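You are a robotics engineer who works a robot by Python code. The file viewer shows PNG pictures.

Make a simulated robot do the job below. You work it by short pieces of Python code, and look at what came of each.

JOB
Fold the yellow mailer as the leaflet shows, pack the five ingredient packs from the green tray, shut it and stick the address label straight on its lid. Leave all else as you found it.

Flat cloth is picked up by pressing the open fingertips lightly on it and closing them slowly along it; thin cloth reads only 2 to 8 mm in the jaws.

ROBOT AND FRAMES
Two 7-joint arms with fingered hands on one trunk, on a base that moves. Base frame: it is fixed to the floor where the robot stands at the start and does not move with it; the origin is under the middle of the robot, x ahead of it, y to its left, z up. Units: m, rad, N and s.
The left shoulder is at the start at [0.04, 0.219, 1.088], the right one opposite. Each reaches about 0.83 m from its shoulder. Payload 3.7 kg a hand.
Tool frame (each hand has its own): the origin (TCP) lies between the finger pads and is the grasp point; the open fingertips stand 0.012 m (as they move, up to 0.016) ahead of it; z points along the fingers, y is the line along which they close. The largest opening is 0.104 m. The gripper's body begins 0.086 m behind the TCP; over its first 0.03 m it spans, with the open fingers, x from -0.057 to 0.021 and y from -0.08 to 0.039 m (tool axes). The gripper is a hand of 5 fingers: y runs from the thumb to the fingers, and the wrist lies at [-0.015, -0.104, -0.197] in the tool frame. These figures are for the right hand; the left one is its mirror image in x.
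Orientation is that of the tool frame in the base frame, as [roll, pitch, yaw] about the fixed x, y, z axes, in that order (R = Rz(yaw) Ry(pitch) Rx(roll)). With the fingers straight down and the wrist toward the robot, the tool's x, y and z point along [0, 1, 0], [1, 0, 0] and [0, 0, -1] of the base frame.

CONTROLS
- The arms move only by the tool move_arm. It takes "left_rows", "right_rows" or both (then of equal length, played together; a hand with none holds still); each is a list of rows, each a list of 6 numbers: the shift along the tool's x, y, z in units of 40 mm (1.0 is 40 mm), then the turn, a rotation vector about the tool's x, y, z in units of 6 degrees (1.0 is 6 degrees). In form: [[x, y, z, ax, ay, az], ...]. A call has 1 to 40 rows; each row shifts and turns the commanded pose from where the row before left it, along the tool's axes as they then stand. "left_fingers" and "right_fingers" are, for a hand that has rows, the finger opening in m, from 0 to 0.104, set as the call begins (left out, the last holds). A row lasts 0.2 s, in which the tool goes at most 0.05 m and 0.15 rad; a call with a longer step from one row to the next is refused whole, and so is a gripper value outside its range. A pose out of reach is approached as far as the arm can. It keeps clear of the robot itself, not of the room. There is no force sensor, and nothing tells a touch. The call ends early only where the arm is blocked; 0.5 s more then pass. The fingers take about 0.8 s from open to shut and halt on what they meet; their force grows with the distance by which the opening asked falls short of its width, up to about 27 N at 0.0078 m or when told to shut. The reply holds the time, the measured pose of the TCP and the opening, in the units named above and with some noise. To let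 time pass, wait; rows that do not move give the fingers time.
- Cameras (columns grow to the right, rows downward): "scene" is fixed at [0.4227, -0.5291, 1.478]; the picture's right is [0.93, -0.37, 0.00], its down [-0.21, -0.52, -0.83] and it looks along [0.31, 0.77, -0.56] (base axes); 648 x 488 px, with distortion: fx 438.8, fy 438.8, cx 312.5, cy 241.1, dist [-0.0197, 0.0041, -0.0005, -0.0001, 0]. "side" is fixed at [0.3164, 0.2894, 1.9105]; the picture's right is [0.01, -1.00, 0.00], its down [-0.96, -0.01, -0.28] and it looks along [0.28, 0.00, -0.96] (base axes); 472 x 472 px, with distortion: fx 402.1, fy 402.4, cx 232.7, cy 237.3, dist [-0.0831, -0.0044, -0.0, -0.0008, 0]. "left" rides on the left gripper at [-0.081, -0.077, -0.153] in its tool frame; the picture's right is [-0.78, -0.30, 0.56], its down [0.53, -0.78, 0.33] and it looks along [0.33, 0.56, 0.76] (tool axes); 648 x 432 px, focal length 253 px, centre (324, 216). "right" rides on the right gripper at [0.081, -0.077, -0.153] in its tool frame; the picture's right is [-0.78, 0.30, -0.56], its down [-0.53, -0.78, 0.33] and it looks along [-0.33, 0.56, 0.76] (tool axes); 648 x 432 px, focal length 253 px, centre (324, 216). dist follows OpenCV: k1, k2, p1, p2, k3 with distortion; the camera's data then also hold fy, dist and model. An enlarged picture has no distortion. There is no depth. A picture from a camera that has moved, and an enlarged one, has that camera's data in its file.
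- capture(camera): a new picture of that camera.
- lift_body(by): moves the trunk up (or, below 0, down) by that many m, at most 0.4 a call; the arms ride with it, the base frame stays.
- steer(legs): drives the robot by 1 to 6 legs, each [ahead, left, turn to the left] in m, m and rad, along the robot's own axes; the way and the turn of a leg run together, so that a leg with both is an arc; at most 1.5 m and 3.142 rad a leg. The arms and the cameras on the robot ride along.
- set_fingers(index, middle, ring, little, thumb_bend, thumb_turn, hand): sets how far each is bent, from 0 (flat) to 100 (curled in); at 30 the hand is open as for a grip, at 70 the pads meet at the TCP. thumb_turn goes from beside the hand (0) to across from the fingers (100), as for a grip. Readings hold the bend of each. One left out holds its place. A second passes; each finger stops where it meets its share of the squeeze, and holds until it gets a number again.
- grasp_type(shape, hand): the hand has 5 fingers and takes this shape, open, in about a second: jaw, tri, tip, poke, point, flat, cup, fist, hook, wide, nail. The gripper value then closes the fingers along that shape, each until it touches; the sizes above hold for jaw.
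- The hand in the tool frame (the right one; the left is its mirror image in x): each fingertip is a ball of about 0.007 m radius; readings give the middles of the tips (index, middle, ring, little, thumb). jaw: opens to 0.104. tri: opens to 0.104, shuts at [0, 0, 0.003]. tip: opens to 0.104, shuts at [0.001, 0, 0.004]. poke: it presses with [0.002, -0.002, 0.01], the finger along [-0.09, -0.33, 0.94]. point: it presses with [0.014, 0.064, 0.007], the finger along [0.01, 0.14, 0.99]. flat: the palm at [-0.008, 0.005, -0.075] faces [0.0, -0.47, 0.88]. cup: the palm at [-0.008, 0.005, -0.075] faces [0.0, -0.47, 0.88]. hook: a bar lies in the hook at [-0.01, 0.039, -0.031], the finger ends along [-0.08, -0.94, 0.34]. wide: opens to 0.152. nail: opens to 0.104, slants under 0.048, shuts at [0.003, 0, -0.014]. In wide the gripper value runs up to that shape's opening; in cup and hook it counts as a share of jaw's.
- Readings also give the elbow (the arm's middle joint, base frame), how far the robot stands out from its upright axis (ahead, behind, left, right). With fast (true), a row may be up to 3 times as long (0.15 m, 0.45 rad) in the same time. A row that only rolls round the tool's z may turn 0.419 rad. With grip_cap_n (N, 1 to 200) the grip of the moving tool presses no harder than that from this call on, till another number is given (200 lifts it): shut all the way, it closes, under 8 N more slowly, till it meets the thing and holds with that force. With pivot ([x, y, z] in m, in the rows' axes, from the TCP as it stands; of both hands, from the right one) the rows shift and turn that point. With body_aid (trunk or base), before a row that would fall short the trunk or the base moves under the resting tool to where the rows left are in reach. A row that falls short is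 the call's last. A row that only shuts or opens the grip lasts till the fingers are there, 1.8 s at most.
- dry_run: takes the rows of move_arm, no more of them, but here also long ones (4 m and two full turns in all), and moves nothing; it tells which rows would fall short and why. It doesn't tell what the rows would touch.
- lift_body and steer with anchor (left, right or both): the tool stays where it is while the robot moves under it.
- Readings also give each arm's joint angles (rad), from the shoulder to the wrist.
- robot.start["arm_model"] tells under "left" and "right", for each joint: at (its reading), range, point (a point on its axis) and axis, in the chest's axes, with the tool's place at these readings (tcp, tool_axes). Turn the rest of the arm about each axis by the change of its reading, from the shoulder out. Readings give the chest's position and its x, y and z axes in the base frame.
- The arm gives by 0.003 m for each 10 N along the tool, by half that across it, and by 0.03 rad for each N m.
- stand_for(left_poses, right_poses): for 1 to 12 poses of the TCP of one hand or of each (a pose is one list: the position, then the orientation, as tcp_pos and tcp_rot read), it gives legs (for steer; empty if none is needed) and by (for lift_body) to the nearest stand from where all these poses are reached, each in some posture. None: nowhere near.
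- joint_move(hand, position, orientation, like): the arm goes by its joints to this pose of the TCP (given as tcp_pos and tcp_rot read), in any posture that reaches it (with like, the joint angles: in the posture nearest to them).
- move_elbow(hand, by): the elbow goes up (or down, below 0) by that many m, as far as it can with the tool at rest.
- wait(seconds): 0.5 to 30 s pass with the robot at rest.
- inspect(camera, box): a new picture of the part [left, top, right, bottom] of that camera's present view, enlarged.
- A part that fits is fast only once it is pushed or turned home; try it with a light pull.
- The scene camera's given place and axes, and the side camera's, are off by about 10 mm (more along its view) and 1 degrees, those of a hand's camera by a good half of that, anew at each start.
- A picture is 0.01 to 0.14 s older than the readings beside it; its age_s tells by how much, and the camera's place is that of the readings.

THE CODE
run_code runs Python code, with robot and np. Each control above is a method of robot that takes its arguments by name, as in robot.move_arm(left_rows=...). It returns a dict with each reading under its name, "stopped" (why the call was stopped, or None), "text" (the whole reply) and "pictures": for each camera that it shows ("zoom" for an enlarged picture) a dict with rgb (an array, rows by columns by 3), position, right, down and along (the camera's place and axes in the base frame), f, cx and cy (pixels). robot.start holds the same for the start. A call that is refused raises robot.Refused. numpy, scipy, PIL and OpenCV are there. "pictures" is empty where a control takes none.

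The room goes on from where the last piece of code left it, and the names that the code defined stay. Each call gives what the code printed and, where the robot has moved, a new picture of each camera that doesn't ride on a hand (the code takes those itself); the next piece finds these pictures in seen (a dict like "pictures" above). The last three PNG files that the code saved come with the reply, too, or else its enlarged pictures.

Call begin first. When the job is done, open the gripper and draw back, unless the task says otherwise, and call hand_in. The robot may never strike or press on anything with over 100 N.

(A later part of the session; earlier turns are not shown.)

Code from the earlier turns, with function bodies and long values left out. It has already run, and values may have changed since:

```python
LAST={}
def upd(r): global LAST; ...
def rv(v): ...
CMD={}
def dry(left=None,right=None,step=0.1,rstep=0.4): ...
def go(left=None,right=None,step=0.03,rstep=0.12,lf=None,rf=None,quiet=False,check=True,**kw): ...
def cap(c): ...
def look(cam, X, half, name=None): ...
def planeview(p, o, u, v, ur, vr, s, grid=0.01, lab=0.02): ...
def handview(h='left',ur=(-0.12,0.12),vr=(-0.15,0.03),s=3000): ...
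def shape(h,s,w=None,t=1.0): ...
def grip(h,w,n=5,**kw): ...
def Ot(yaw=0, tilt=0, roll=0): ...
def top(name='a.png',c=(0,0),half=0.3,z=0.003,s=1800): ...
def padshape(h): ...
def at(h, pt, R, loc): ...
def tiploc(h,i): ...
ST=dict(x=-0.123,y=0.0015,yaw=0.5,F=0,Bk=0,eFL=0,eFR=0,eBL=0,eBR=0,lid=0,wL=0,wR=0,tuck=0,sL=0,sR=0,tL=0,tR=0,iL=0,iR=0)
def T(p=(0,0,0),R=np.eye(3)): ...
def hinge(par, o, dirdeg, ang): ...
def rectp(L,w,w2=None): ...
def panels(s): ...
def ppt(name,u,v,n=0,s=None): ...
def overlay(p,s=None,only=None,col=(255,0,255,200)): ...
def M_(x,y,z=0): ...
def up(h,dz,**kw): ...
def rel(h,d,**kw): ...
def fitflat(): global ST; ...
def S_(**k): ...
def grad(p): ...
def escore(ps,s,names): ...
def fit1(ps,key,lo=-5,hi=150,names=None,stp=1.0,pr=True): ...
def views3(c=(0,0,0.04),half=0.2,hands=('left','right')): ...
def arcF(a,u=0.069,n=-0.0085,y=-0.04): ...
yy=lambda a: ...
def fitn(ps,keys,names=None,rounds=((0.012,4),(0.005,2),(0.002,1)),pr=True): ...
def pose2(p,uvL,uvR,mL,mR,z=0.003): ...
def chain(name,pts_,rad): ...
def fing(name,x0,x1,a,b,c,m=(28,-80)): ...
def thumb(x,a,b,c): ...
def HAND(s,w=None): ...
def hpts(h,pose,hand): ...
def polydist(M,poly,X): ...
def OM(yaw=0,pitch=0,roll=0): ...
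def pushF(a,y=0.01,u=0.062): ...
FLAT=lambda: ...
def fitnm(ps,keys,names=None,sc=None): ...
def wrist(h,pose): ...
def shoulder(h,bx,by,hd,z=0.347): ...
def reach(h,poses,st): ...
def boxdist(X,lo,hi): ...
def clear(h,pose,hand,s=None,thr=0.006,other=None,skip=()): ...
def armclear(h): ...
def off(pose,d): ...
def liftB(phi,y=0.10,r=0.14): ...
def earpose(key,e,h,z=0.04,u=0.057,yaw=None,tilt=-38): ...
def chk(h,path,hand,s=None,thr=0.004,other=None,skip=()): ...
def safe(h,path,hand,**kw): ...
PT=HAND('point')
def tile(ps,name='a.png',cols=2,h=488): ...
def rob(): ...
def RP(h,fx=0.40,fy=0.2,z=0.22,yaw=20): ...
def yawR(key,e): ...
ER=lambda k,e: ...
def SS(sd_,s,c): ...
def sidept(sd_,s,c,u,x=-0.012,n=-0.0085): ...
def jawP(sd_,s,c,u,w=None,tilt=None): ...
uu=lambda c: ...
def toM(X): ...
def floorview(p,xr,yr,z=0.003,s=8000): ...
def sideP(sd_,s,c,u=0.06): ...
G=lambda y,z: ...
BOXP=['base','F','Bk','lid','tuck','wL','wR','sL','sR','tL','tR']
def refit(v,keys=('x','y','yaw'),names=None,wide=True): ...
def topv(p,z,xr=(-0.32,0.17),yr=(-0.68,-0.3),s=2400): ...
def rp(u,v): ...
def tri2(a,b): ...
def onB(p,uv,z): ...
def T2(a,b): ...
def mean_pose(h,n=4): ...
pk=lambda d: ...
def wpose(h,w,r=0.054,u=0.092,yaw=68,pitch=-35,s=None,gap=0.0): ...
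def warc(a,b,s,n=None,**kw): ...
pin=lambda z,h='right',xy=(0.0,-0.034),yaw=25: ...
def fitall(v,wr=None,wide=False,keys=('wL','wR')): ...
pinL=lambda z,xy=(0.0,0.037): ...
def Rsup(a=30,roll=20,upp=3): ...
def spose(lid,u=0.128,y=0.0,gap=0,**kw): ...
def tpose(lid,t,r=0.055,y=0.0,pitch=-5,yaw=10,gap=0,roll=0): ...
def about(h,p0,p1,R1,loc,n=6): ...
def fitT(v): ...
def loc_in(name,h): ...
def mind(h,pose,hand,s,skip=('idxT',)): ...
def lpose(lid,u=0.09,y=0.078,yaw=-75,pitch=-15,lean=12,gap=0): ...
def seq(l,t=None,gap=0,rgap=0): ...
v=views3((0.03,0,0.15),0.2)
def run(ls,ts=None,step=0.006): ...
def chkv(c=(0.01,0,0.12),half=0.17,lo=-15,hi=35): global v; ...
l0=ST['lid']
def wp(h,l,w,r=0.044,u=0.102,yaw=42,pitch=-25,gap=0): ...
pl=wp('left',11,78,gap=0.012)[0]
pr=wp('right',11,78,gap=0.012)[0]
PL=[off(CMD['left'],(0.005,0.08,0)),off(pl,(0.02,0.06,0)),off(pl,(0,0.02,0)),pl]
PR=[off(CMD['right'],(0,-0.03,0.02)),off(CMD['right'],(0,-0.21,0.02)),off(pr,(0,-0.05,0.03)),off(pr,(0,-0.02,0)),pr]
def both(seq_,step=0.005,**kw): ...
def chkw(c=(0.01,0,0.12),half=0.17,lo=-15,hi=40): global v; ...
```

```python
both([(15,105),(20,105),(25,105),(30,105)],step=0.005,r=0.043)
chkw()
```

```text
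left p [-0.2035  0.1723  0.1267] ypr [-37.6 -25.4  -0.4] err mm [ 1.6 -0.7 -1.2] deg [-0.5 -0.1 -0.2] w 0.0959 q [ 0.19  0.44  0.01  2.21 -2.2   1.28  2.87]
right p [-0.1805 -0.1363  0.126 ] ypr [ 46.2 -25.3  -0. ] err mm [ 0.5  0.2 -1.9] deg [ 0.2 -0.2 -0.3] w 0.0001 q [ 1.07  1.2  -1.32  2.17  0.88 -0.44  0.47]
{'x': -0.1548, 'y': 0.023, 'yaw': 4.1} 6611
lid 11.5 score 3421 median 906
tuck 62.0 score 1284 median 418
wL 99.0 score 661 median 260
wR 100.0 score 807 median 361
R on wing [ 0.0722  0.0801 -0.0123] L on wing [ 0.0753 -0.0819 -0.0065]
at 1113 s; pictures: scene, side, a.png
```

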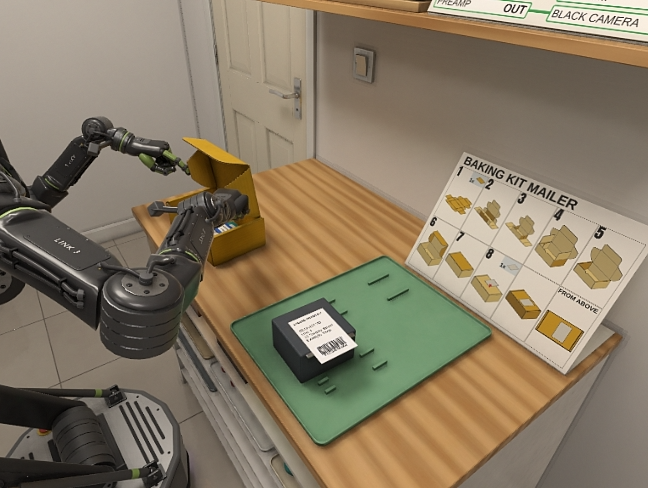

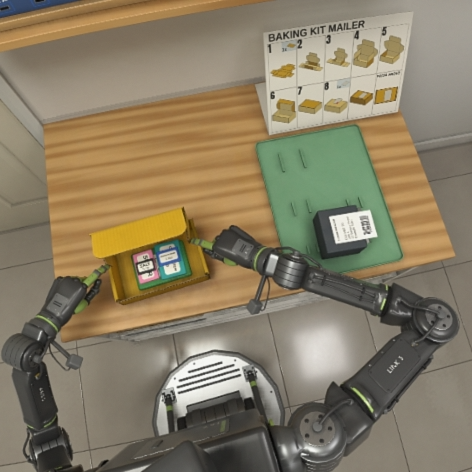

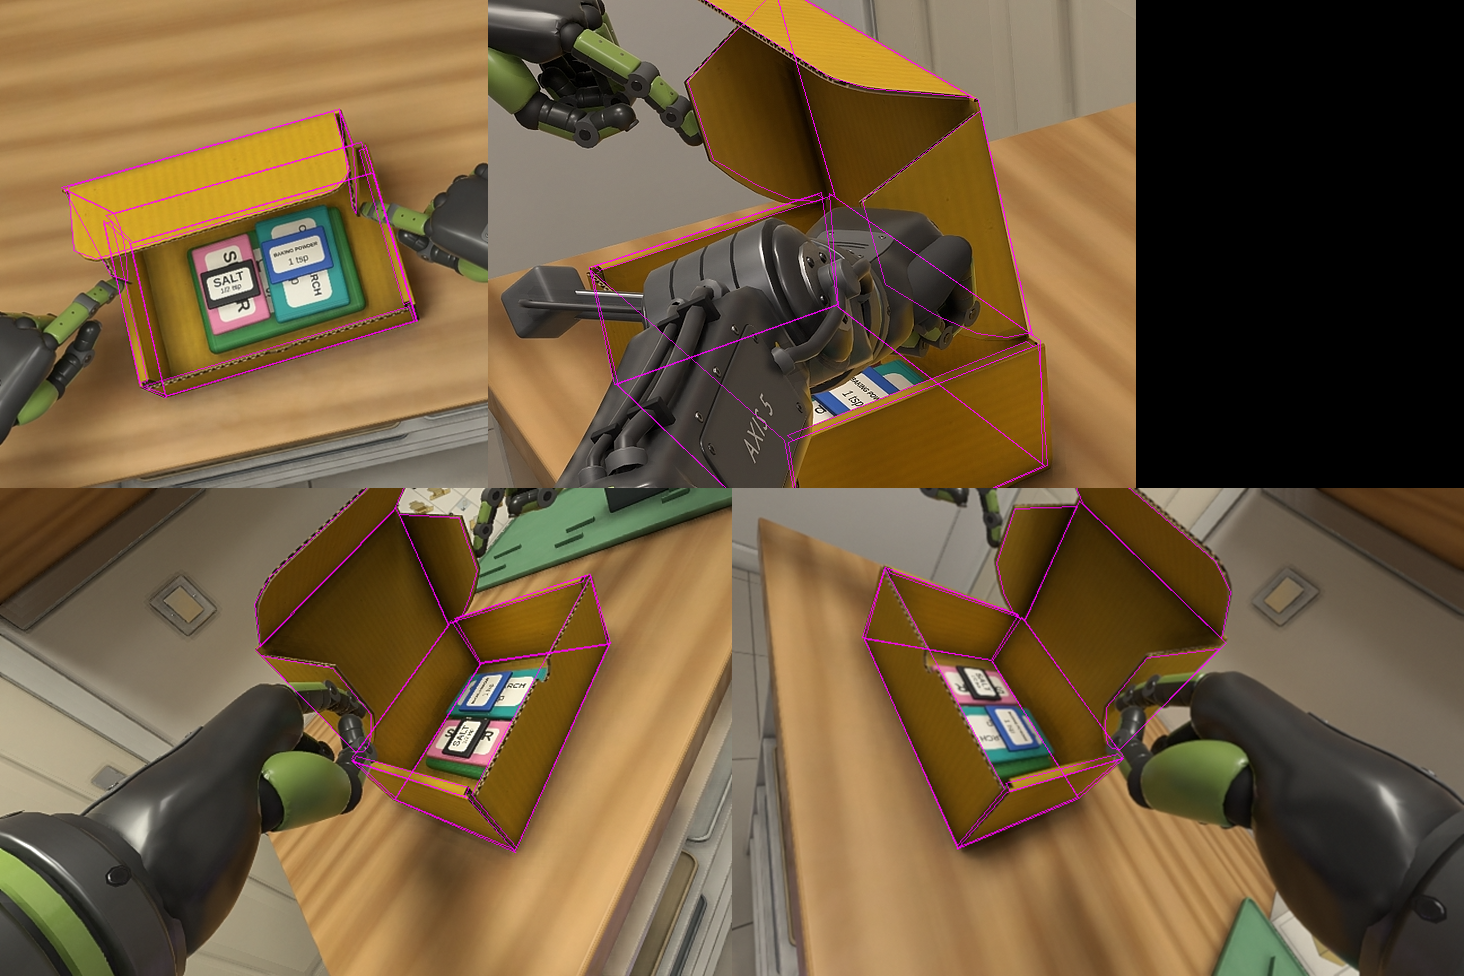

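```python
go(left=off(CMD['left'],(0.01,0.045,0.01)),right=off(CMD['right'],(0.01,-0.045,0.01)),step=0.008)
print(np.round(LAST['right_fingertips'],4),np.round(LAST['left_fingertips'],4),LAST['right_bend'],LAST['left_bend'])
for n,p,r in zip(*PT): print(n,(p*1000).round(),r)
chkw()
```

```text
left p [-0.1969  0.2169  0.1363] ypr [-37.6 -25.1  -0.3] err mm [ 1.5 -1.7 -1.6] deg [-0.3  0.1 -0.2] w 0.0959 q [ 0.2   0.52  0.11  2.14 -2.05  1.29  2.79]
right p [-0.1672 -0.1792  0.137 ] ypr [ 46.2 -25.2  -0. ] err mm [ 0.6  1.5 -0.9] deg [ 0.1 -0.1 -0.3] w 0.0001 q [ 1.18  1.3  -1.4   2.09  1.28 -0.36  0.1 ]
[[ 0.0134  0.0621  0.0004]
 [-0.0102 -0.0072 -0.0581]
 [-0.0251 -0.0104 -0.0632]
 [-0.0367 -0.0091 -0.0657]
 [ 0.0178  0.0313 -0.0268]] [[-0.014   0.0616 -0.0001]
 [ 0.0093 -0.0068 -0.0585]
 [ 0.0254 -0.0089 -0.0638]
 [ 0.0372 -0.0094 -0.0668]
 [-0.0166  0.0293 -0.0269]] [29.0, 100.0, 100.0, 100.0, 98.0, 87.0] [29.0, 100.0, 100.0, 100.0, 97.0, 87.0]
th0 [  8. -28. -90.] 0.015
th0 [  9. -27. -84.] 0.014428571428571428
th0 [ 11. -25. -79.] 0.013857142857142856
th0 [ 12. -24. -73.] 0.013285714285714284
th0 [ 14. -22. -67.] 0.012714285714285713
th0 [ 15. -21. -61.] 0.012142857142857143
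th0 [ 17. -19. -56.] 0.011571428571428571
th1 [ 18. -18. -50.] 0.011
th1 [ 18. -13. -46.] 0.010499999999999999
th1 [ 19.  -8. -42.] 0.01
th1 [ 19.  -2. -37.] 0.0095
th1 [ 20.   3. -33.] 0.009000000000000001
th2 [ 20.   8. -29.] 0.0085
th2 [ 20.  14. -28.] 0.008125
th2 [ 19.  20. -28.] 0.00775
th2 [ 18.  25. -28.] 0.0073750000000000005
thT [ 18.  31. -27.] 0.007
idx0 [  9.  28. -80.] 0.009
idx0 [  9.  31. -75.] 0.008928571428571428
idx0 [ 10.  34. -69.] 0.008857142857142857
idx0 [ 10.  37. -64.] 0.008785714285714286
idx0 [ 10.  41. -58.] 0.008714285714285714
idx0 [ 11.  44. -53.] 0.008642857142857143
idx0 [ 11.  47. -47.] 0.008571428571428572
idx1 [ 11.  50. -42.] 0.0085
idx1 [ 12.  52. -36.] 0.00825
idx1 [ 12.  54. -29.] 0.008
idx1 [ 13.  56. -22.] 0.00775
idx2 [ 13.  58. -16.] 0.0075
idx2 [ 13.  59. -11.] 0.007333333333333333
idx2 [14. 61. -5.] 0.007166666666666667
idxT [14. 62.  0.] 0.007
mid0 [-11.  28. -80.] 0.009
mid0 [-11.  28. -74.] 0.0089375
mid0 [-11.  29. -68.] 0.008875
mid0 [-11.  30. -61.] 0.0088125
mid0 [-11.  30. -55.] 0.00875
mid0 [-10.  30. -49.] 0.0086875
mid0 [-10.  31. -42.] 0.008625
mid0 [-10.  32. -36.] 0.0085625
mid1 [-10.  32. -30.] 0.0085
mid1 [-10.  26. -30.] 0.0083
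mid1 [-10.  20. -30.] 0.0081
mid1 [-10.  15. -30.] 0.0079
mid1 [-10.   9. -30.] 0.0077
mid2 [ -9.   3. -30.] 0.0075
mid2 [ -9.   0. -36.] 0.007333333333333333
mid2 [ -9.  -2. -41.] 0.007166666666666667
midT [ -9.  -5. -47.] 0.007
ring0 [-29.  22. -80.] 0.009
ring0 [-29.  23. -73.] 0.008928571428571428
ring0 [-28.  23. -67.] 0.008857142857142857
ring0 [-28.  24. -60.] 0.008785714285714286
ring0 [-28.  24. -53.] 0.008714285714285714
ring0 [-28.  25. -46.] 0.008642857142857143
ring0 [-27.  25. -40.] 0.008571428571428572
ring1 [-27.  26. -33.] 0.0085
ring1 [-27.  20. -33.] 0.0083
ring1 [-27.  15. -34.] 0.0081
ring1 [-26.   9. -34.] 0.0079
ring1 [-26.   4. -35.] 0.0077
ring2 [-26.  -2. -35.] 0.0075
ring2 [-26.  -4. -42.] 0.007333333333333333
ring2 [-25.  -5. -48.] 0.007166666666666667
ringT [-25.  -7. -55.] 0.007
lit0 [-46.  14. -80.] 0.009
lit0 [-45.  15. -74.] 0.008916666666666666
lit0 [-45.  15. -68.] 0.008833333333333334
lit0 [-44.  16. -62.] 0.00875
lit0 [-43.  17. -55.] 0.008666666666666666
lit0 [-43.  17. -49.] 0.008583333333333333
lit1 [-42.  18. -43.] 0.0085
lit1 [-41.  13. -44.] 0.00825
lit1 [-40.   8. -44.] 0.008
lit1 [-40.   2. -44.] 0.00775
lit2 [-39.  -3. -45.] 0.0075
lit2 [-38.  -5. -51.] 0.007333333333333333
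lit2 [-38.  -6. -56.] 0.007166666666666667
litT [-37.  -8. -62.] 0.007
palm0 [  8.  26. -81.] 0.011
palm0 [  7.  20. -84.] 0.011666666666666665
palm0 [  6.  14. -87.] 0.012333333333333333
palm0 [  5.   8. -90.] 0.013
palm0 [  4.   2. -92.] 0.013666666666666666
palm0 [  3.  -4. -95.] 0.014333333333333333
palm1 [  2. -10. -98.] 0.015
palm1 [   1.  -16. -101.] 0.016166666666666666
palm1 [   0.  -22. -104.] 0.017333333333333333
palm1 [  -0.  -27. -107.] 0.0185
palm1 [  -1.  -33. -109.] 0.019666666666666666
palm1 [  -2.  -39. -112.] 0.020833333333333332
palmT [  -3.  -45. -115.] 0.022
palm0 [-10.  26. -81.] 0.011
palm0 [-10.  20. -84.] 0.011666666666666665
palm0 [-10.  14. -87.] 0.012333333333333333
palm0 [-11.   8. -90.] 0.013
palm0 [-11.   2. -92.] 0.013666666666666666
palm0 [-11.  -4. -95.] 0.014333333333333333
palm1 [-12. -10. -98.] 0.015
palm1 [ -12.  -16. -101.] 0.016166666666666666
palm1 [ -12.  -22. -104.] 0.017333333333333333
palm1 [ -12.  -27. -107.] 0.0185
palm1 [ -12.  -33. -109.] 0.019666666666666666
palm1 [ -12.  -39. -112.] 0.020833333333333332
palmT [ -12.  -45. -115.] 0.022
palm0 [-28.  26. -81.] 0.011
palm0 [-28.  20. -84.] 0.011666666666666665
palm0 [-27.  14. -87.] 0.012333333333333333
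palm0 [-27.   8. -90.] 0.013
palm0 [-26.   2. -92.] 0.013666666666666666
palm0 [-26.  -4. -95.] 0.014333333333333333
palm1 [-25. -10. -98.] 0.015
palm1 [ -25.  -16. -101.] 0.016166666666666666
palm1 [ -24.  -22. -104.] 0.017333333333333333
palm1 [ -24.  -27. -107.] 0.0185
palm1 [ -23.  -33. -109.] 0.019666666666666666
palm1 [ -23.  -39. -112.] 0.020833333333333332
palmT [ -22.  -45. -115.] 0.022
palm0 [-44.  26. -81.] 0.011
palm0 [-43.  20. -84.] 0.011666666666666665
palm0 [-42.  14. -87.] 0.012333333333333333
palm0 [-40.   8. -90.] 0.013
palm0 [-39.   2. -92.] 0.013666666666666666
palm0 [-38.  -4. -95.] 0.014333333333333333
palm1 [-37. -10. -98.] 0.015
palm1 [ -36.  -16. -101.] 0.016166666666666666
palm1 [ -35.  -22. -104.] 0.017333333333333333
palm1 [ -34.  -27. -107.] 0.0185
palm1 [ -33.  -33. -109.] 0.019666666666666666
palm1 [ -32.  -39. -112.] 0.020833333333333332
palmT [ -31.  -45. -115.] 0.022
wrist0 [ -15.  -62. -142.] 0.036
wrist0 [ -15.  -66. -148.] 0.0372
wrist0 [ -15.  -70. -153.] 0.0384
wrist0 [ -15.  -75. -158.] 0.039599999999999996
wrist0 [ -15.  -79. -164.] 0.040799999999999996
wrist0 [ -15.  -83. -170.] 0.041999999999999996
wrist0 [ -15.  -87. -175.] 0.0432
wrist0 [ -15.  -91. -180.] 0.044399999999999995
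wrist0 [ -15.  -96. -186.] 0.0456
wrist0 [ -15. -100. -192.] 0.0468
wristT [ -15. -104. -197.] 0.048
cam0 [  -5.  -70. -150.] 0.012
cam0 [   1.  -71. -151.] 0.012
cam0 [   8.  -72. -151.] 0.012
cam0 [  14.  -73. -152.] 0.012
cam0 [  21.  -74. -153.] 0.012
cam0 [  27.  -75. -154.] 0.012
cam0 [  34.  -76. -154.] 0.012
cam0 [  40.  -78. -155.] 0.012
cam0 [  46.  -79. -156.] 0.012
cam0 [  53.  -80. -156.] 0.012
cam0 [  59.  -81. -157.] 0.012
cam0 [  66.  -82. -158.] 0.012
cam0 [  72.  -83. -159.] 0.012
cam0 [  79.  -84. -159.] 0.012
camT [  85.  -85. -160.] 0.012
camB [  83.  -81. -159.] 0.024
{'x': -0.1555, 'y': 0.0229, 'yaw': 4.1} 7279
lid 8.5 score 3631 median 805
tuck 62.0 score 1113 median 322
wL 79.0 score 615 median 255
wR 77.0 score 816 median 280
R on wing [ 0.074   0.0872 -0.0271] L on wing [ 0.0741 -0.0869 -0.0252]
at 1114 s; pictures: scene, side, a.png
```

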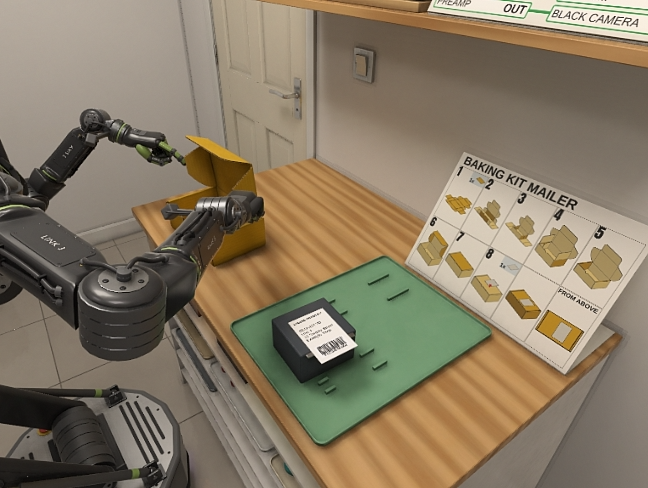

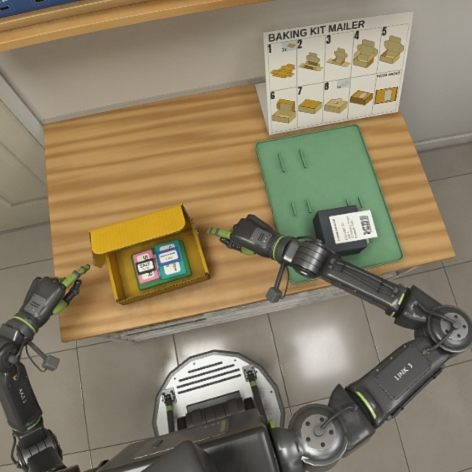

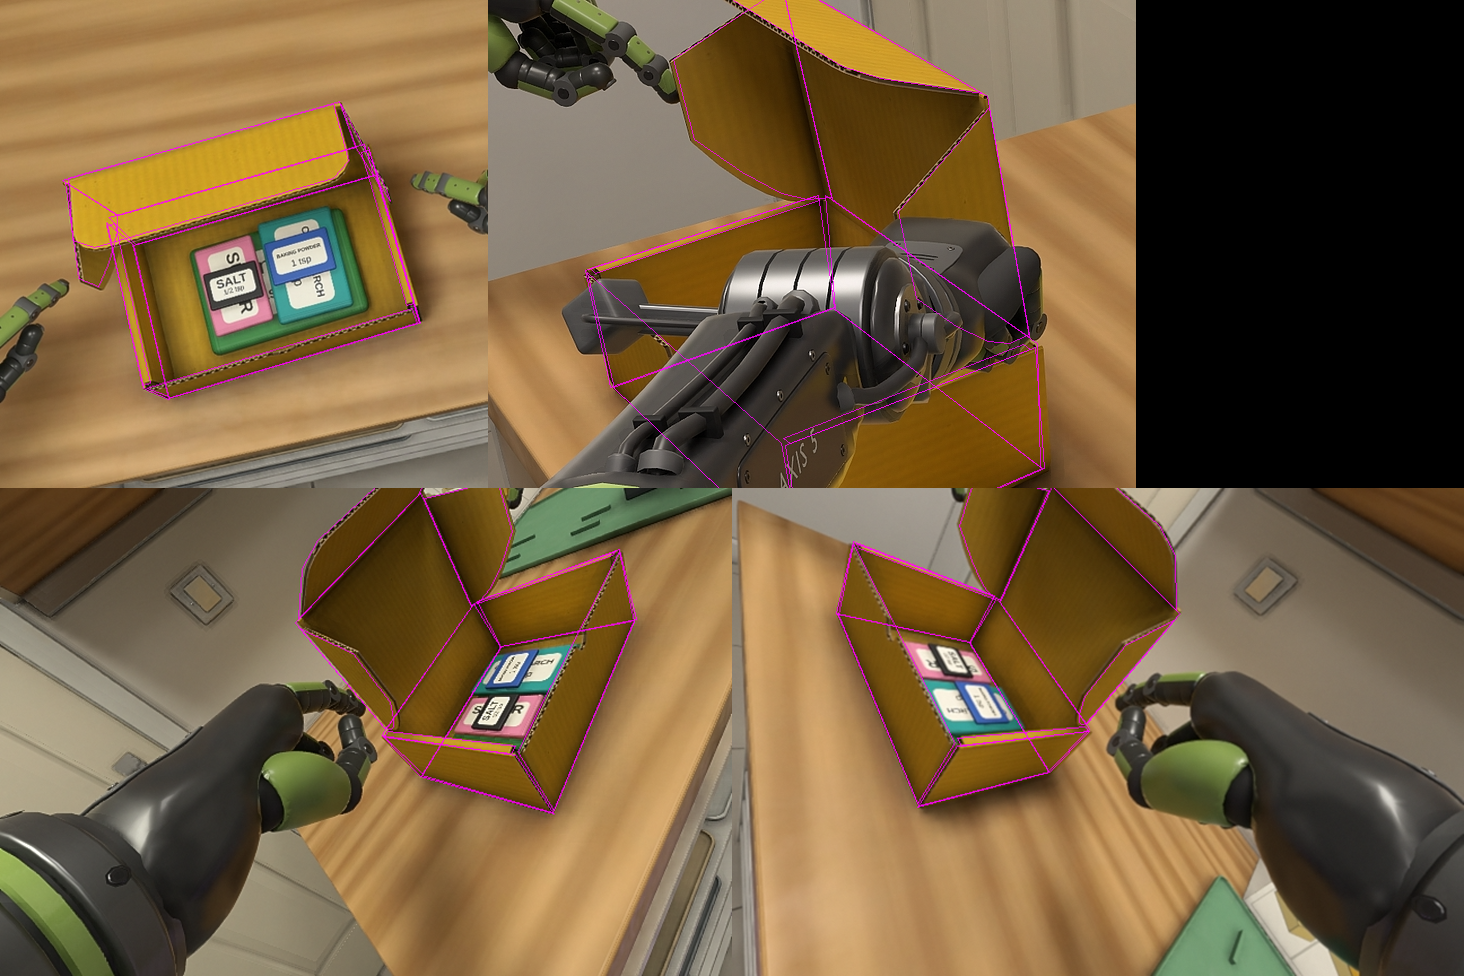

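```python
J5=HAND('jaw',0.05)
def cup(h,l,w=98,u=0.110,gam=25,back=0.0,out=0.0,tilt=12):
    g=1 if h=='left' else -1; s=S_(lid=l); M=panels(s)['lid'][0]; eu,ey,en=M[:3,0],M[:3,1],M[:3,2]; G=np.radians(gam)
    z=-g*np.cos(G)*ey+np.sin(G)*en; y=-np.cos(G)*en-g*np.sin(G)*ey; R=np.array([np.cross(y,z),y,z]).T
    R=rv(y*np.radians(g*tilt))@R if (rv(y*np.radians(g*tilt))@z)@eu<0 else rv(-y*np.radians(g*tilt))@R
    th=np.array([0,-0.0325,0.003]); F=[np.array([-g*0.006,0.0315,0.004]),np.array([g*0.011,0.032,0.004])]
    dn=max((R@(f-th))@en for f in F); n_th=-0.0085-back-dn
    wr=np.radians(w); r=(n_th+0.0085*np.cos(wr))/np.sin(wr)
    P=M[:3,3]+u*eu+n_th*en+g*(0.11+r*np.cos(wr)+0.0085*np.sin(wr)+out)*ey
    return at(h,P,R,th)
for l in (9,25,40,55):
    for h in('left','right'):
        p=cup(h,l); s=S_(lid=l,wL=98,wR=98); print(l,h,wrist(h,p).round(2),clear(h,p,J5,s,thr=0.008))
PP={}
for h,g in(('left',1),('right',-1)):
    p=cup(h,8.5,back=0.008,out=0.045)
    PP[h]=[off(CMD[h],(0.01,g*0.04,0.02)),off(p,(0,g*0.03,0.01)),p]
    print(chk(h,PP[h],J5),chk(h,PP[h],PT))
dry(**{h:PP[h]+[cup(h,l) for l in(9,30,55)] for h in PP})
```

```text
9 left [-0.14  0.35  0.22] idxT/lid:0 thT/wL:0 midT/lid:2 ringT/lid:6
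9 right [-0.1  -0.3   0.22] idxT/lid:0 thT/wR:0 midT/lid:2 ringT/lid:6
25 left [-0.18  0.34  0.2 ] idxT/lid:0 thT/wL:0 midT/lid:2 ringT/lid:6
25 right [-0.13 -0.3   0.2 ] idxT/lid:0 thT/wR:0 midT/lid:2 ringT/lid:6
40 left [-0.2   0.34  0.17] idxT/lid:0 thT/wL:0 midT/lid:2 ringT/lid:6
40 right [-0.16 -0.3   0.17] idxT/lid:0 thT/wR:0 midT/lid:2 ringT/lid:6
55 left [-0.22  0.34  0.14] idxT/lid:0 thT/wL:0 midT/lid:2 ringT/lid:6
55 right [-0.18 -0.3   0.14] idxT/lid:0 thT/wR:0 midT/lid:2 ringT/lid:6
True True
True True
every row is in reach
left fingertips at the last pose, as now bent (base frame): [[0.531, 0.575, 1.008], [0.491, 0.651, 0.972], [0.5, 0.663, 0.964], [0.509, 0.672, 0.96], [0.502, 0.604, 0.998]]
right fingertips at the last pose, as now bent (base frame): [[0.575, 0.438, 1.006], [0.587, 0.353, 0.971], [0.6, 0.349, 0.963], [0.612, 0.348, 0.959], [0.568, 0.398, 0.999]]
at 1114 s; pictures: scene, side
```

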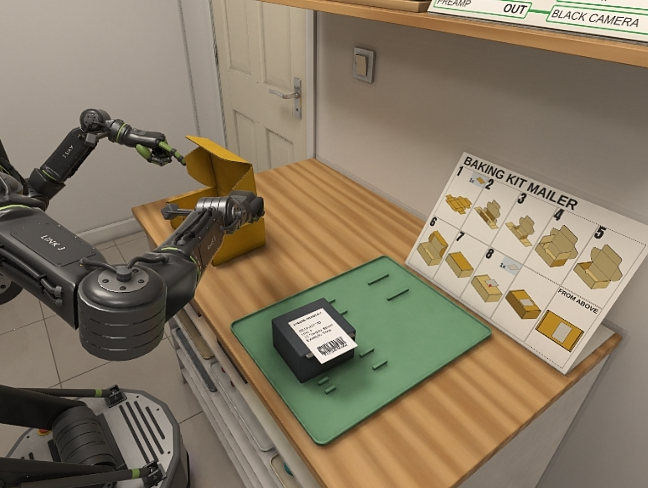

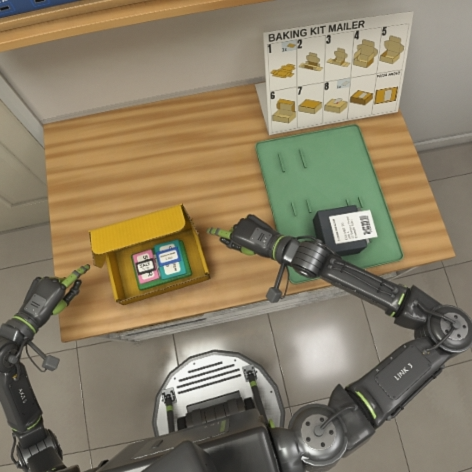

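```python
go(left=PP['left'][:2],right=PP['right'][:2],step=0.025,rstep=0.1)
armclear('left'); armclear('right')
shape('left','jaw',None,t=0); shape('right','jaw',None,t=0)
grip('right',0.104,grip_cap_n=20)
for h in('left','right'): grip(h,0.05); grip(h,0.05); print(np.round(LAST[h+'_fingertips'],4))
go(left=PP['left'][2],right=PP['right'][2],step=0.015)
armclear('left'); armclear('right')
chkw()
```

```text
left p [-0.1076  0.2035  0.2004] ypr [-20.9  -5.1 -75.8] err mm [ 0.2 -0.1 -1.2] deg [-0.1 -0.3  0.1] w 0.0959 q [ 0.95  0.78 -0.82  1.1  -0.67  1.18  3.01]
right p [-0.0817 -0.1494  0.2001] ypr [29.1 -5.  75.7] err mm [ 0.9 -0.3 -1.5] deg [ 0.  -0.2 -0. ] w 0.0001 q [ 1.01  0.73 -0.89  1.03  2.48 -1.21 -0.15]
left elbow [-0.429  0.433  0.226] wrist [-0.136  0.423  0.225] {}
right elbow [-0.37  -0.416  0.229] wrist [-0.08  -0.372  0.223] {'holder': 0.09, 'label': 0.094}
[[-0.0064  0.0329  0.0034]
 [ 0.0108  0.0321  0.0041]
 [ 0.0271  0.0336  0.0006]
 [ 0.0414  0.0349 -0.0118]
 [ 0.0001 -0.0328  0.0018]]
[[ 0.0061  0.0319  0.0043]
 [-0.0112  0.0323  0.0039]
 [-0.027   0.0329  0.0001]
 [-0.0422  0.0342 -0.0122]
 [ 0.0004 -0.0328  0.0028]]
left p [-0.1055  0.1734  0.1903] ypr [-20.9  -5.1 -75.6] err mm [ 0.2 -0.2 -1.3] deg [-0.  -0.3  0.1] w 0.05 q [ 0.93  0.75 -0.84  1.15 -0.69  1.1   3.02]
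right p [-0.0842 -0.1187  0.1902] ypr [29.2 -5.  75.7] err mm [ 0.6  0.5 -1.4] deg [ 0.1 -0.2  0. ] w 0.0504 q [ 0.98  0.69 -0.89  1.08  2.46 -1.13 -0.14]
left elbow [-0.426  0.425  0.218] wrist [-0.134  0.392  0.216] {}
right elbow [-0.368 -0.407  0.22 ] wrist [-0.082 -0.342  0.215] {'holder': 0.085, 'label': 0.092}
{'x': -0.1555, 'y': 0.0228, 'yaw': 4.1} 6317
lid 9.0 score 3663 median 516
tuck 61.0 score 1717 median 351
wL 78.0 score 607 median 256
wR 80.0 score 800 median 262
R on wing [-0.0148  0.1142 -0.0207] L on wing [-0.0147 -0.1149 -0.0221]
at 1130 s; pictures: scene, side, a.png
```

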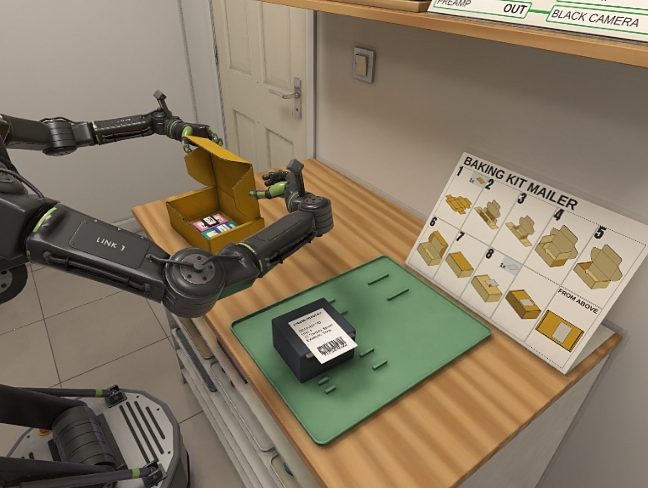

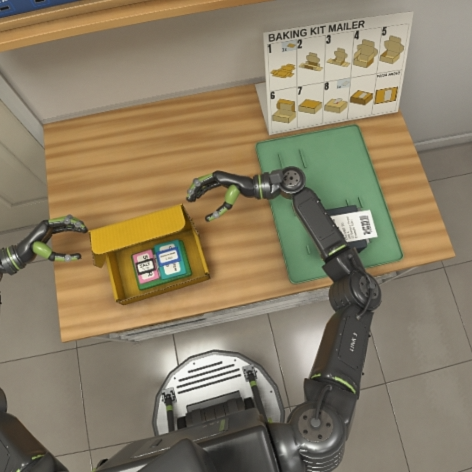

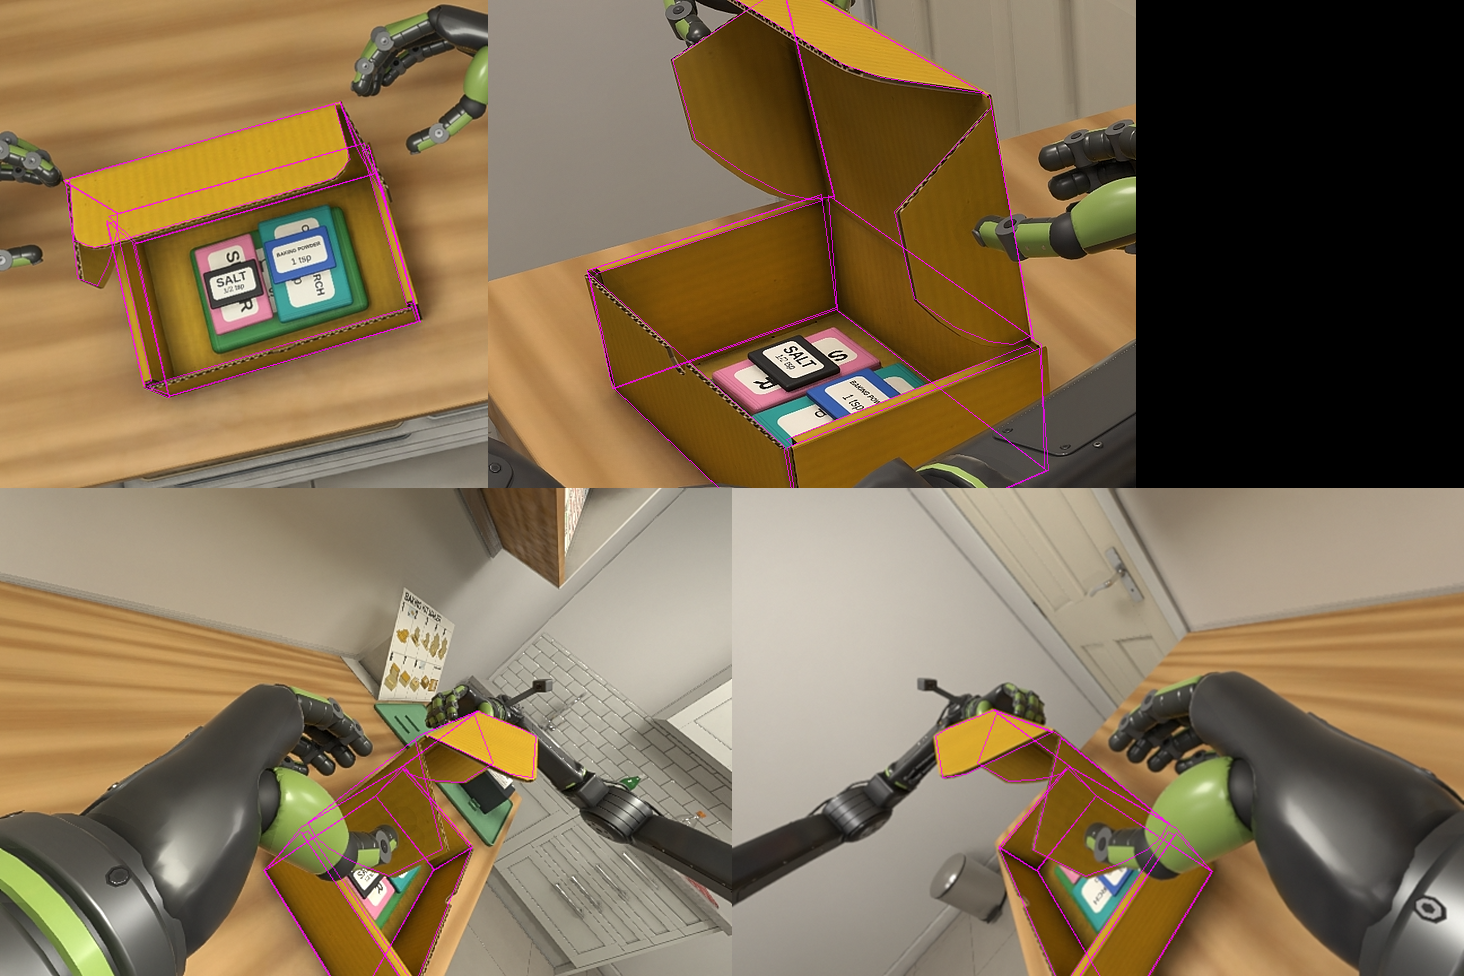

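```python
def cups(L,step=0.006,**kw): go(left=[cup('left',l,**kw) for l in L],right=[cup('right',l,**kw) for l in L],step=step)
cups([9],back=0.005,w=96,step=0.008)
cups([11,15,20,24,28],w=96)
def chkc(c=(0.01,0,0.12),half=0.17,lo=-15,hi=40):
    global v
    v=views3(c,half); refit(v,names=['base','F','sL','sR','tL','tR'],wide=False)
    fit1(v,'lid',ST['lid']+lo,ST['lid']+hi,names=['lid','tuck'],stp=0.5); fit1(v,'tuck',40,130); fit1(v,'wL',60,130); fit1(v,'wR',60,130)
    tile([overlay(p,only=BOXP+['wL','wR']) for p in v],'a.png')
chkc()
```

```text
left p [-0.1065  0.1302  0.1912] ypr [-21.1  -5.5 -75.8] err mm [-0.   0.8  0.1] deg [-0.3 -0.2 -0.1] w 0.05 q [ 0.98  0.74 -0.98  1.24 -0.62  0.95  3.01]
right p [-0.0912 -0.0755  0.1897] ypr [29.2 -5.  75.7] err mm [ 0.6  0.3 -1.4] deg [0.  0.3 0. ] w 0.0509 q [ 0.97  0.65 -0.91  1.18  2.41 -1.02 -0.08]
left p [-0.1447  0.1271  0.1738] ypr [-23.1 -22.6 -66.9] err mm [ 0.2  0.9 -1.5] deg [-0.1 -0.3  0. ] w 0.0505 q [ 0.83  0.84 -0.92  1.45 -0.54  0.82  2.62]
right p [-0.1304 -0.0779  0.1738] ypr [ 31.  -22.5  66.7] err mm [-0.   0.2 -1.5] deg [-0.1 -0.3 -0.4] w 0.0508 q [ 0.77  0.73 -0.78  1.4   2.42 -0.91 -0.41]
{'x': -0.1572, 'y': 0.0218, 'yaw': 4.6} 5727
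lid 25.5 score 3528 median 558
tuck 59.0 score 1830 median 410
wL 93.0 score 575 median 338
wR 98.0 score 644 median 284
at 1134 s; pictures: scene, side, a.png
```

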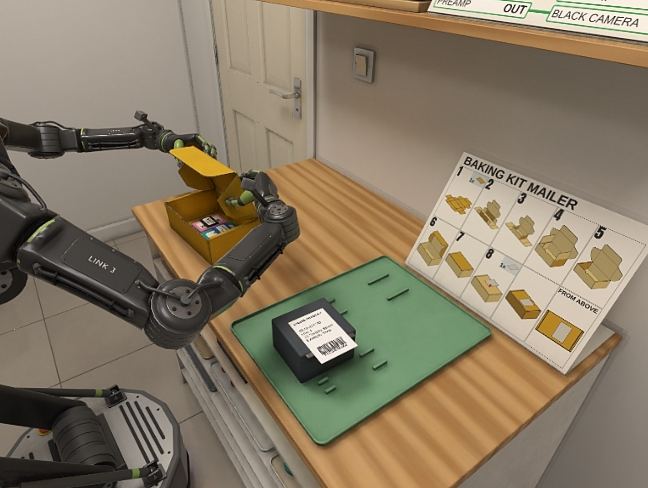

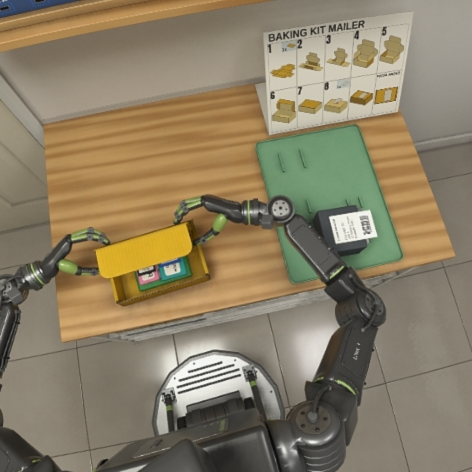

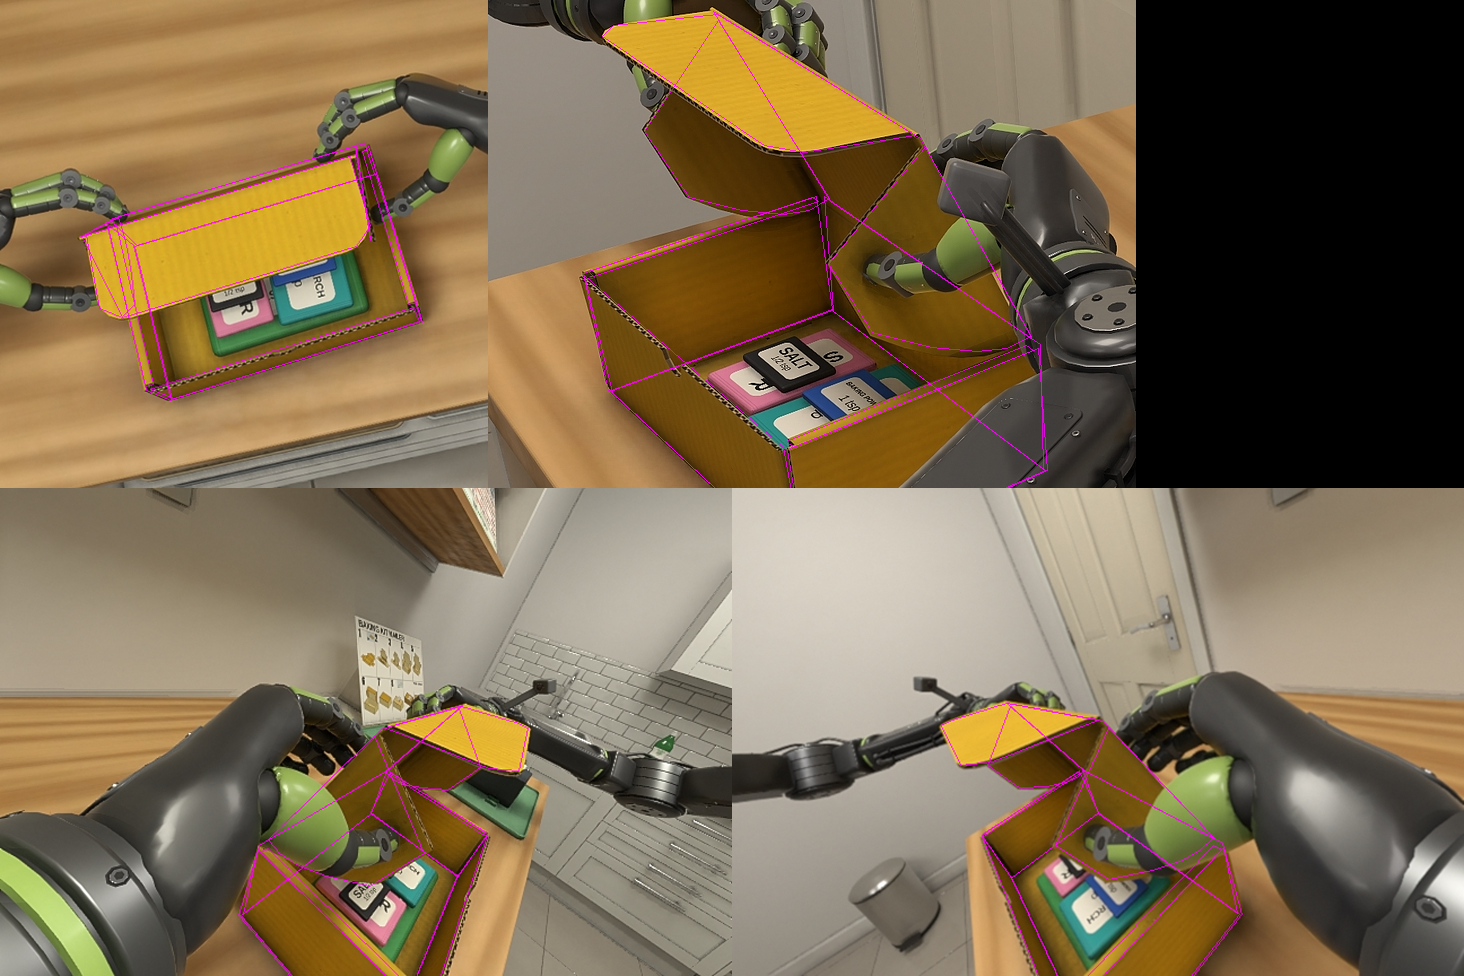

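```python
cups([30,35,40,45,50,55],w=96)
armclear('left'); armclear('right')
chkc(c=(0,0,0.1))
```

```text
left p [-0.183   0.1228  0.1364] ypr [-32.1 -45.6 -49.9] err mm [-0.1  0.3 -0.3] deg [-0.2 -0.1  0.1] w 0.0504 q [ 0.53  0.82 -0.7   1.57 -0.51  0.82  2.03]
right p [-0.1658 -0.081   0.1351] ypr [ 41.6 -45.2  49.7] err mm [ 0.6  0.6 -1.6] deg [-0.2  0.2 -0.1] w 0.0504 q [ 0.52  0.69 -0.58  1.49  2.44 -0.95 -0.98]
left elbow [-0.504  0.439  0.164] wrist [-0.228  0.339  0.144] {'table': 0.085}
right elbow [-0.448 -0.415  0.141] wrist [-0.176 -0.306  0.142] {'table': 0.08, 'tray': 0.078, 'holder': 0.04, 'label': 0.064, 'rimL': 0.07, 'rimF': 0.069}
{'x': -0.1614, 'y': 0.0206, 'yaw': 4.8} 3706
lid 53.0 score 3438 median 303
tuck 59.0 score 1560 median 395
wL 96.0 score 380 median 232
wR 95.0 score 415 median 206
at 1137 s; pictures: scene, side, a.png
```

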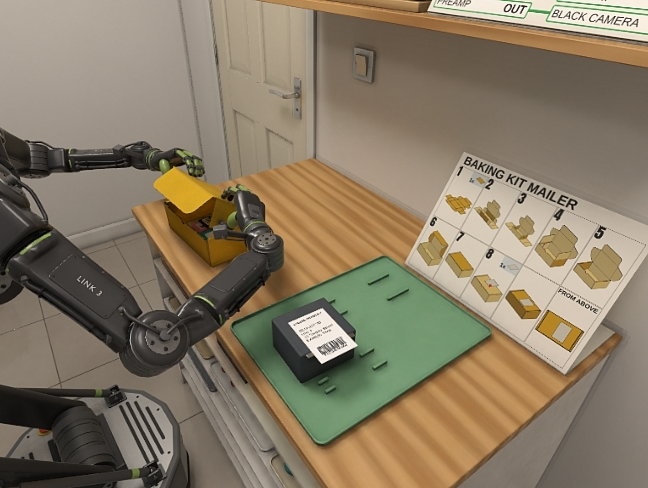

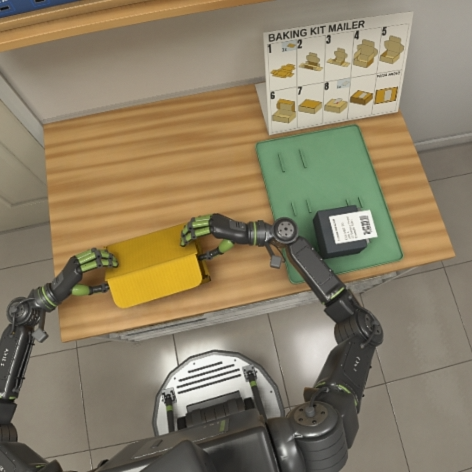

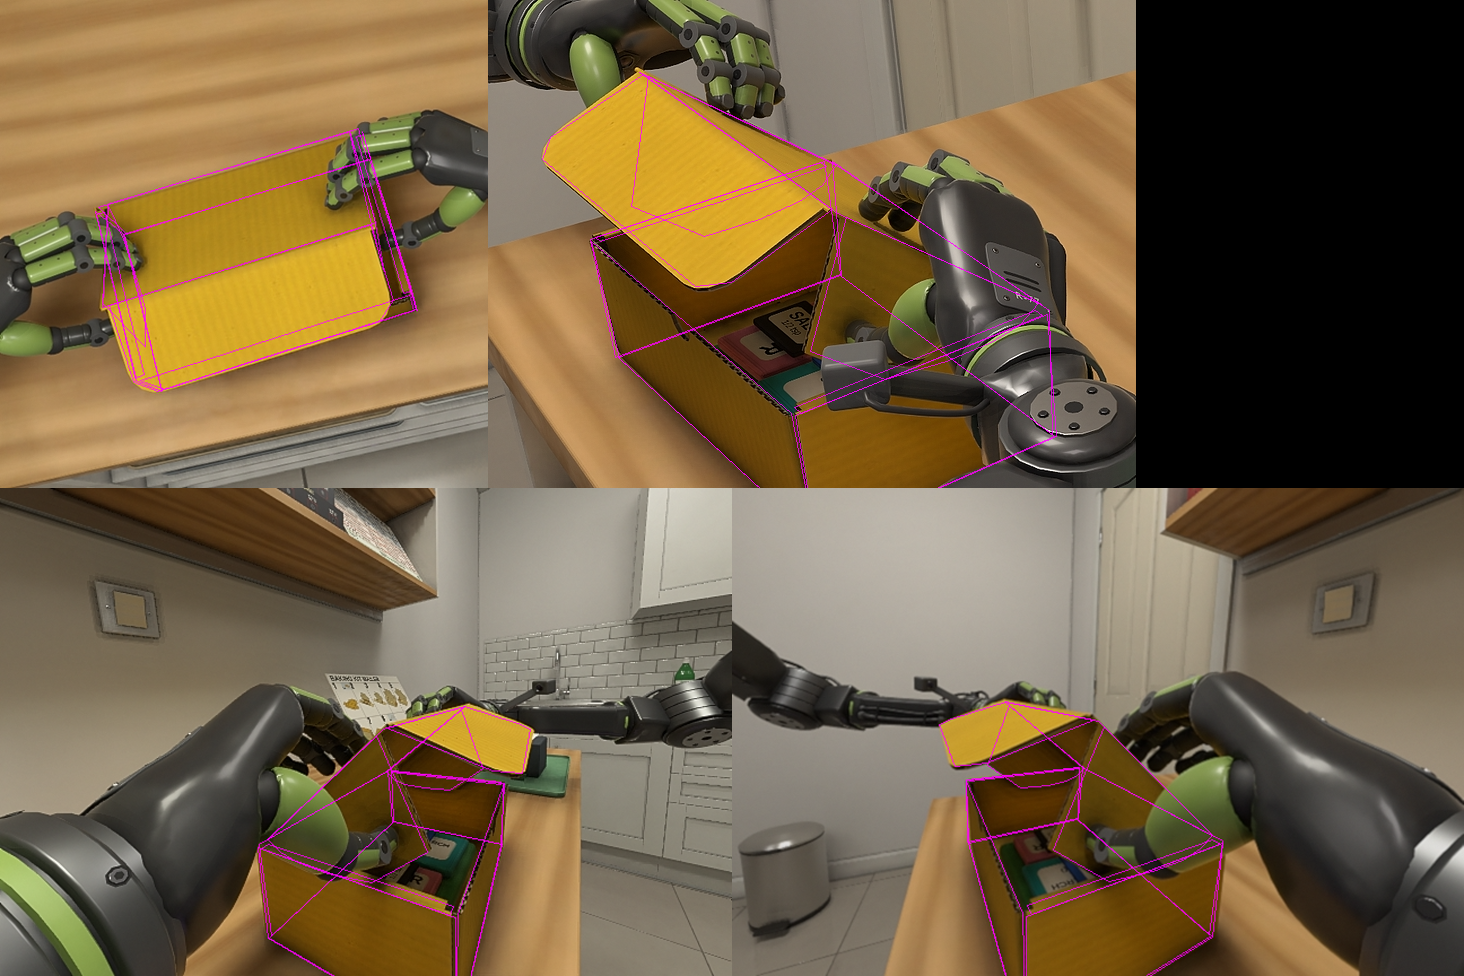

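```python
ST.update(x=-0.1605,y=0.021,yaw=4.5)
cups([53],w=96,out=0.013)
cups([47,41,35,29,24],w=96,out=0.013,step=0.008)
upd(robot.wait(seconds=1.0))
armclear('right')
chkc(c=(0,0,0.1),lo=-40,hi=5)
```

```text
left p [-0.1848  0.1341  0.1392] ypr [-31.1 -44.  -51.4] err mm [ 0.3 -0.6 -0.9] deg [-0.1 -0.2  0.3] w 0.0498 q [ 0.53  0.85 -0.7   1.56 -0.49  0.84  2.06]
right p [-0.1667 -0.0951  0.14  ] ypr [ 40.5 -43.9  51. ] err mm [ 0.2  0.1 -0.1] deg [-0.1 -0.3 -0.1] w 0.0502 q [ 0.52  0.72 -0.57  1.49  2.45 -0.96 -0.95]
left p [-0.1451  0.1372  0.1788] ypr [-21.9 -19.2 -68.7] err mm [ 0.  -0.7 -0.6] deg [-0.  -0.4  0.1] w 0.0498 q [ 0.83  0.86 -0.92  1.45 -0.54  0.84  2.7 ]
right p [-0.1262 -0.0923  0.1777] ypr [ 31.1 -18.9  68.7] err mm [ 0.8 -0.2 -1.7] deg [-0.1 -0.2  0.1] w 0.0508 q [ 0.8   0.74 -0.78  1.36  2.43 -0.97 -0.36]
right elbow [-0.404 -0.423  0.192] wrist [-0.131 -0.317  0.198] {'holder': 0.069, 'label': 0.081}
{'x': -0.1609, 'y': 0.0212, 'yaw': 4.4} 5164
lid 36.0 score 4248 median 738
tuck 59.0 score 1864 median 351
wL 89.0 score 419 median 188
wR 87.0 score 591 median 247
at 1142 s; pictures: scene, side, a.png
```

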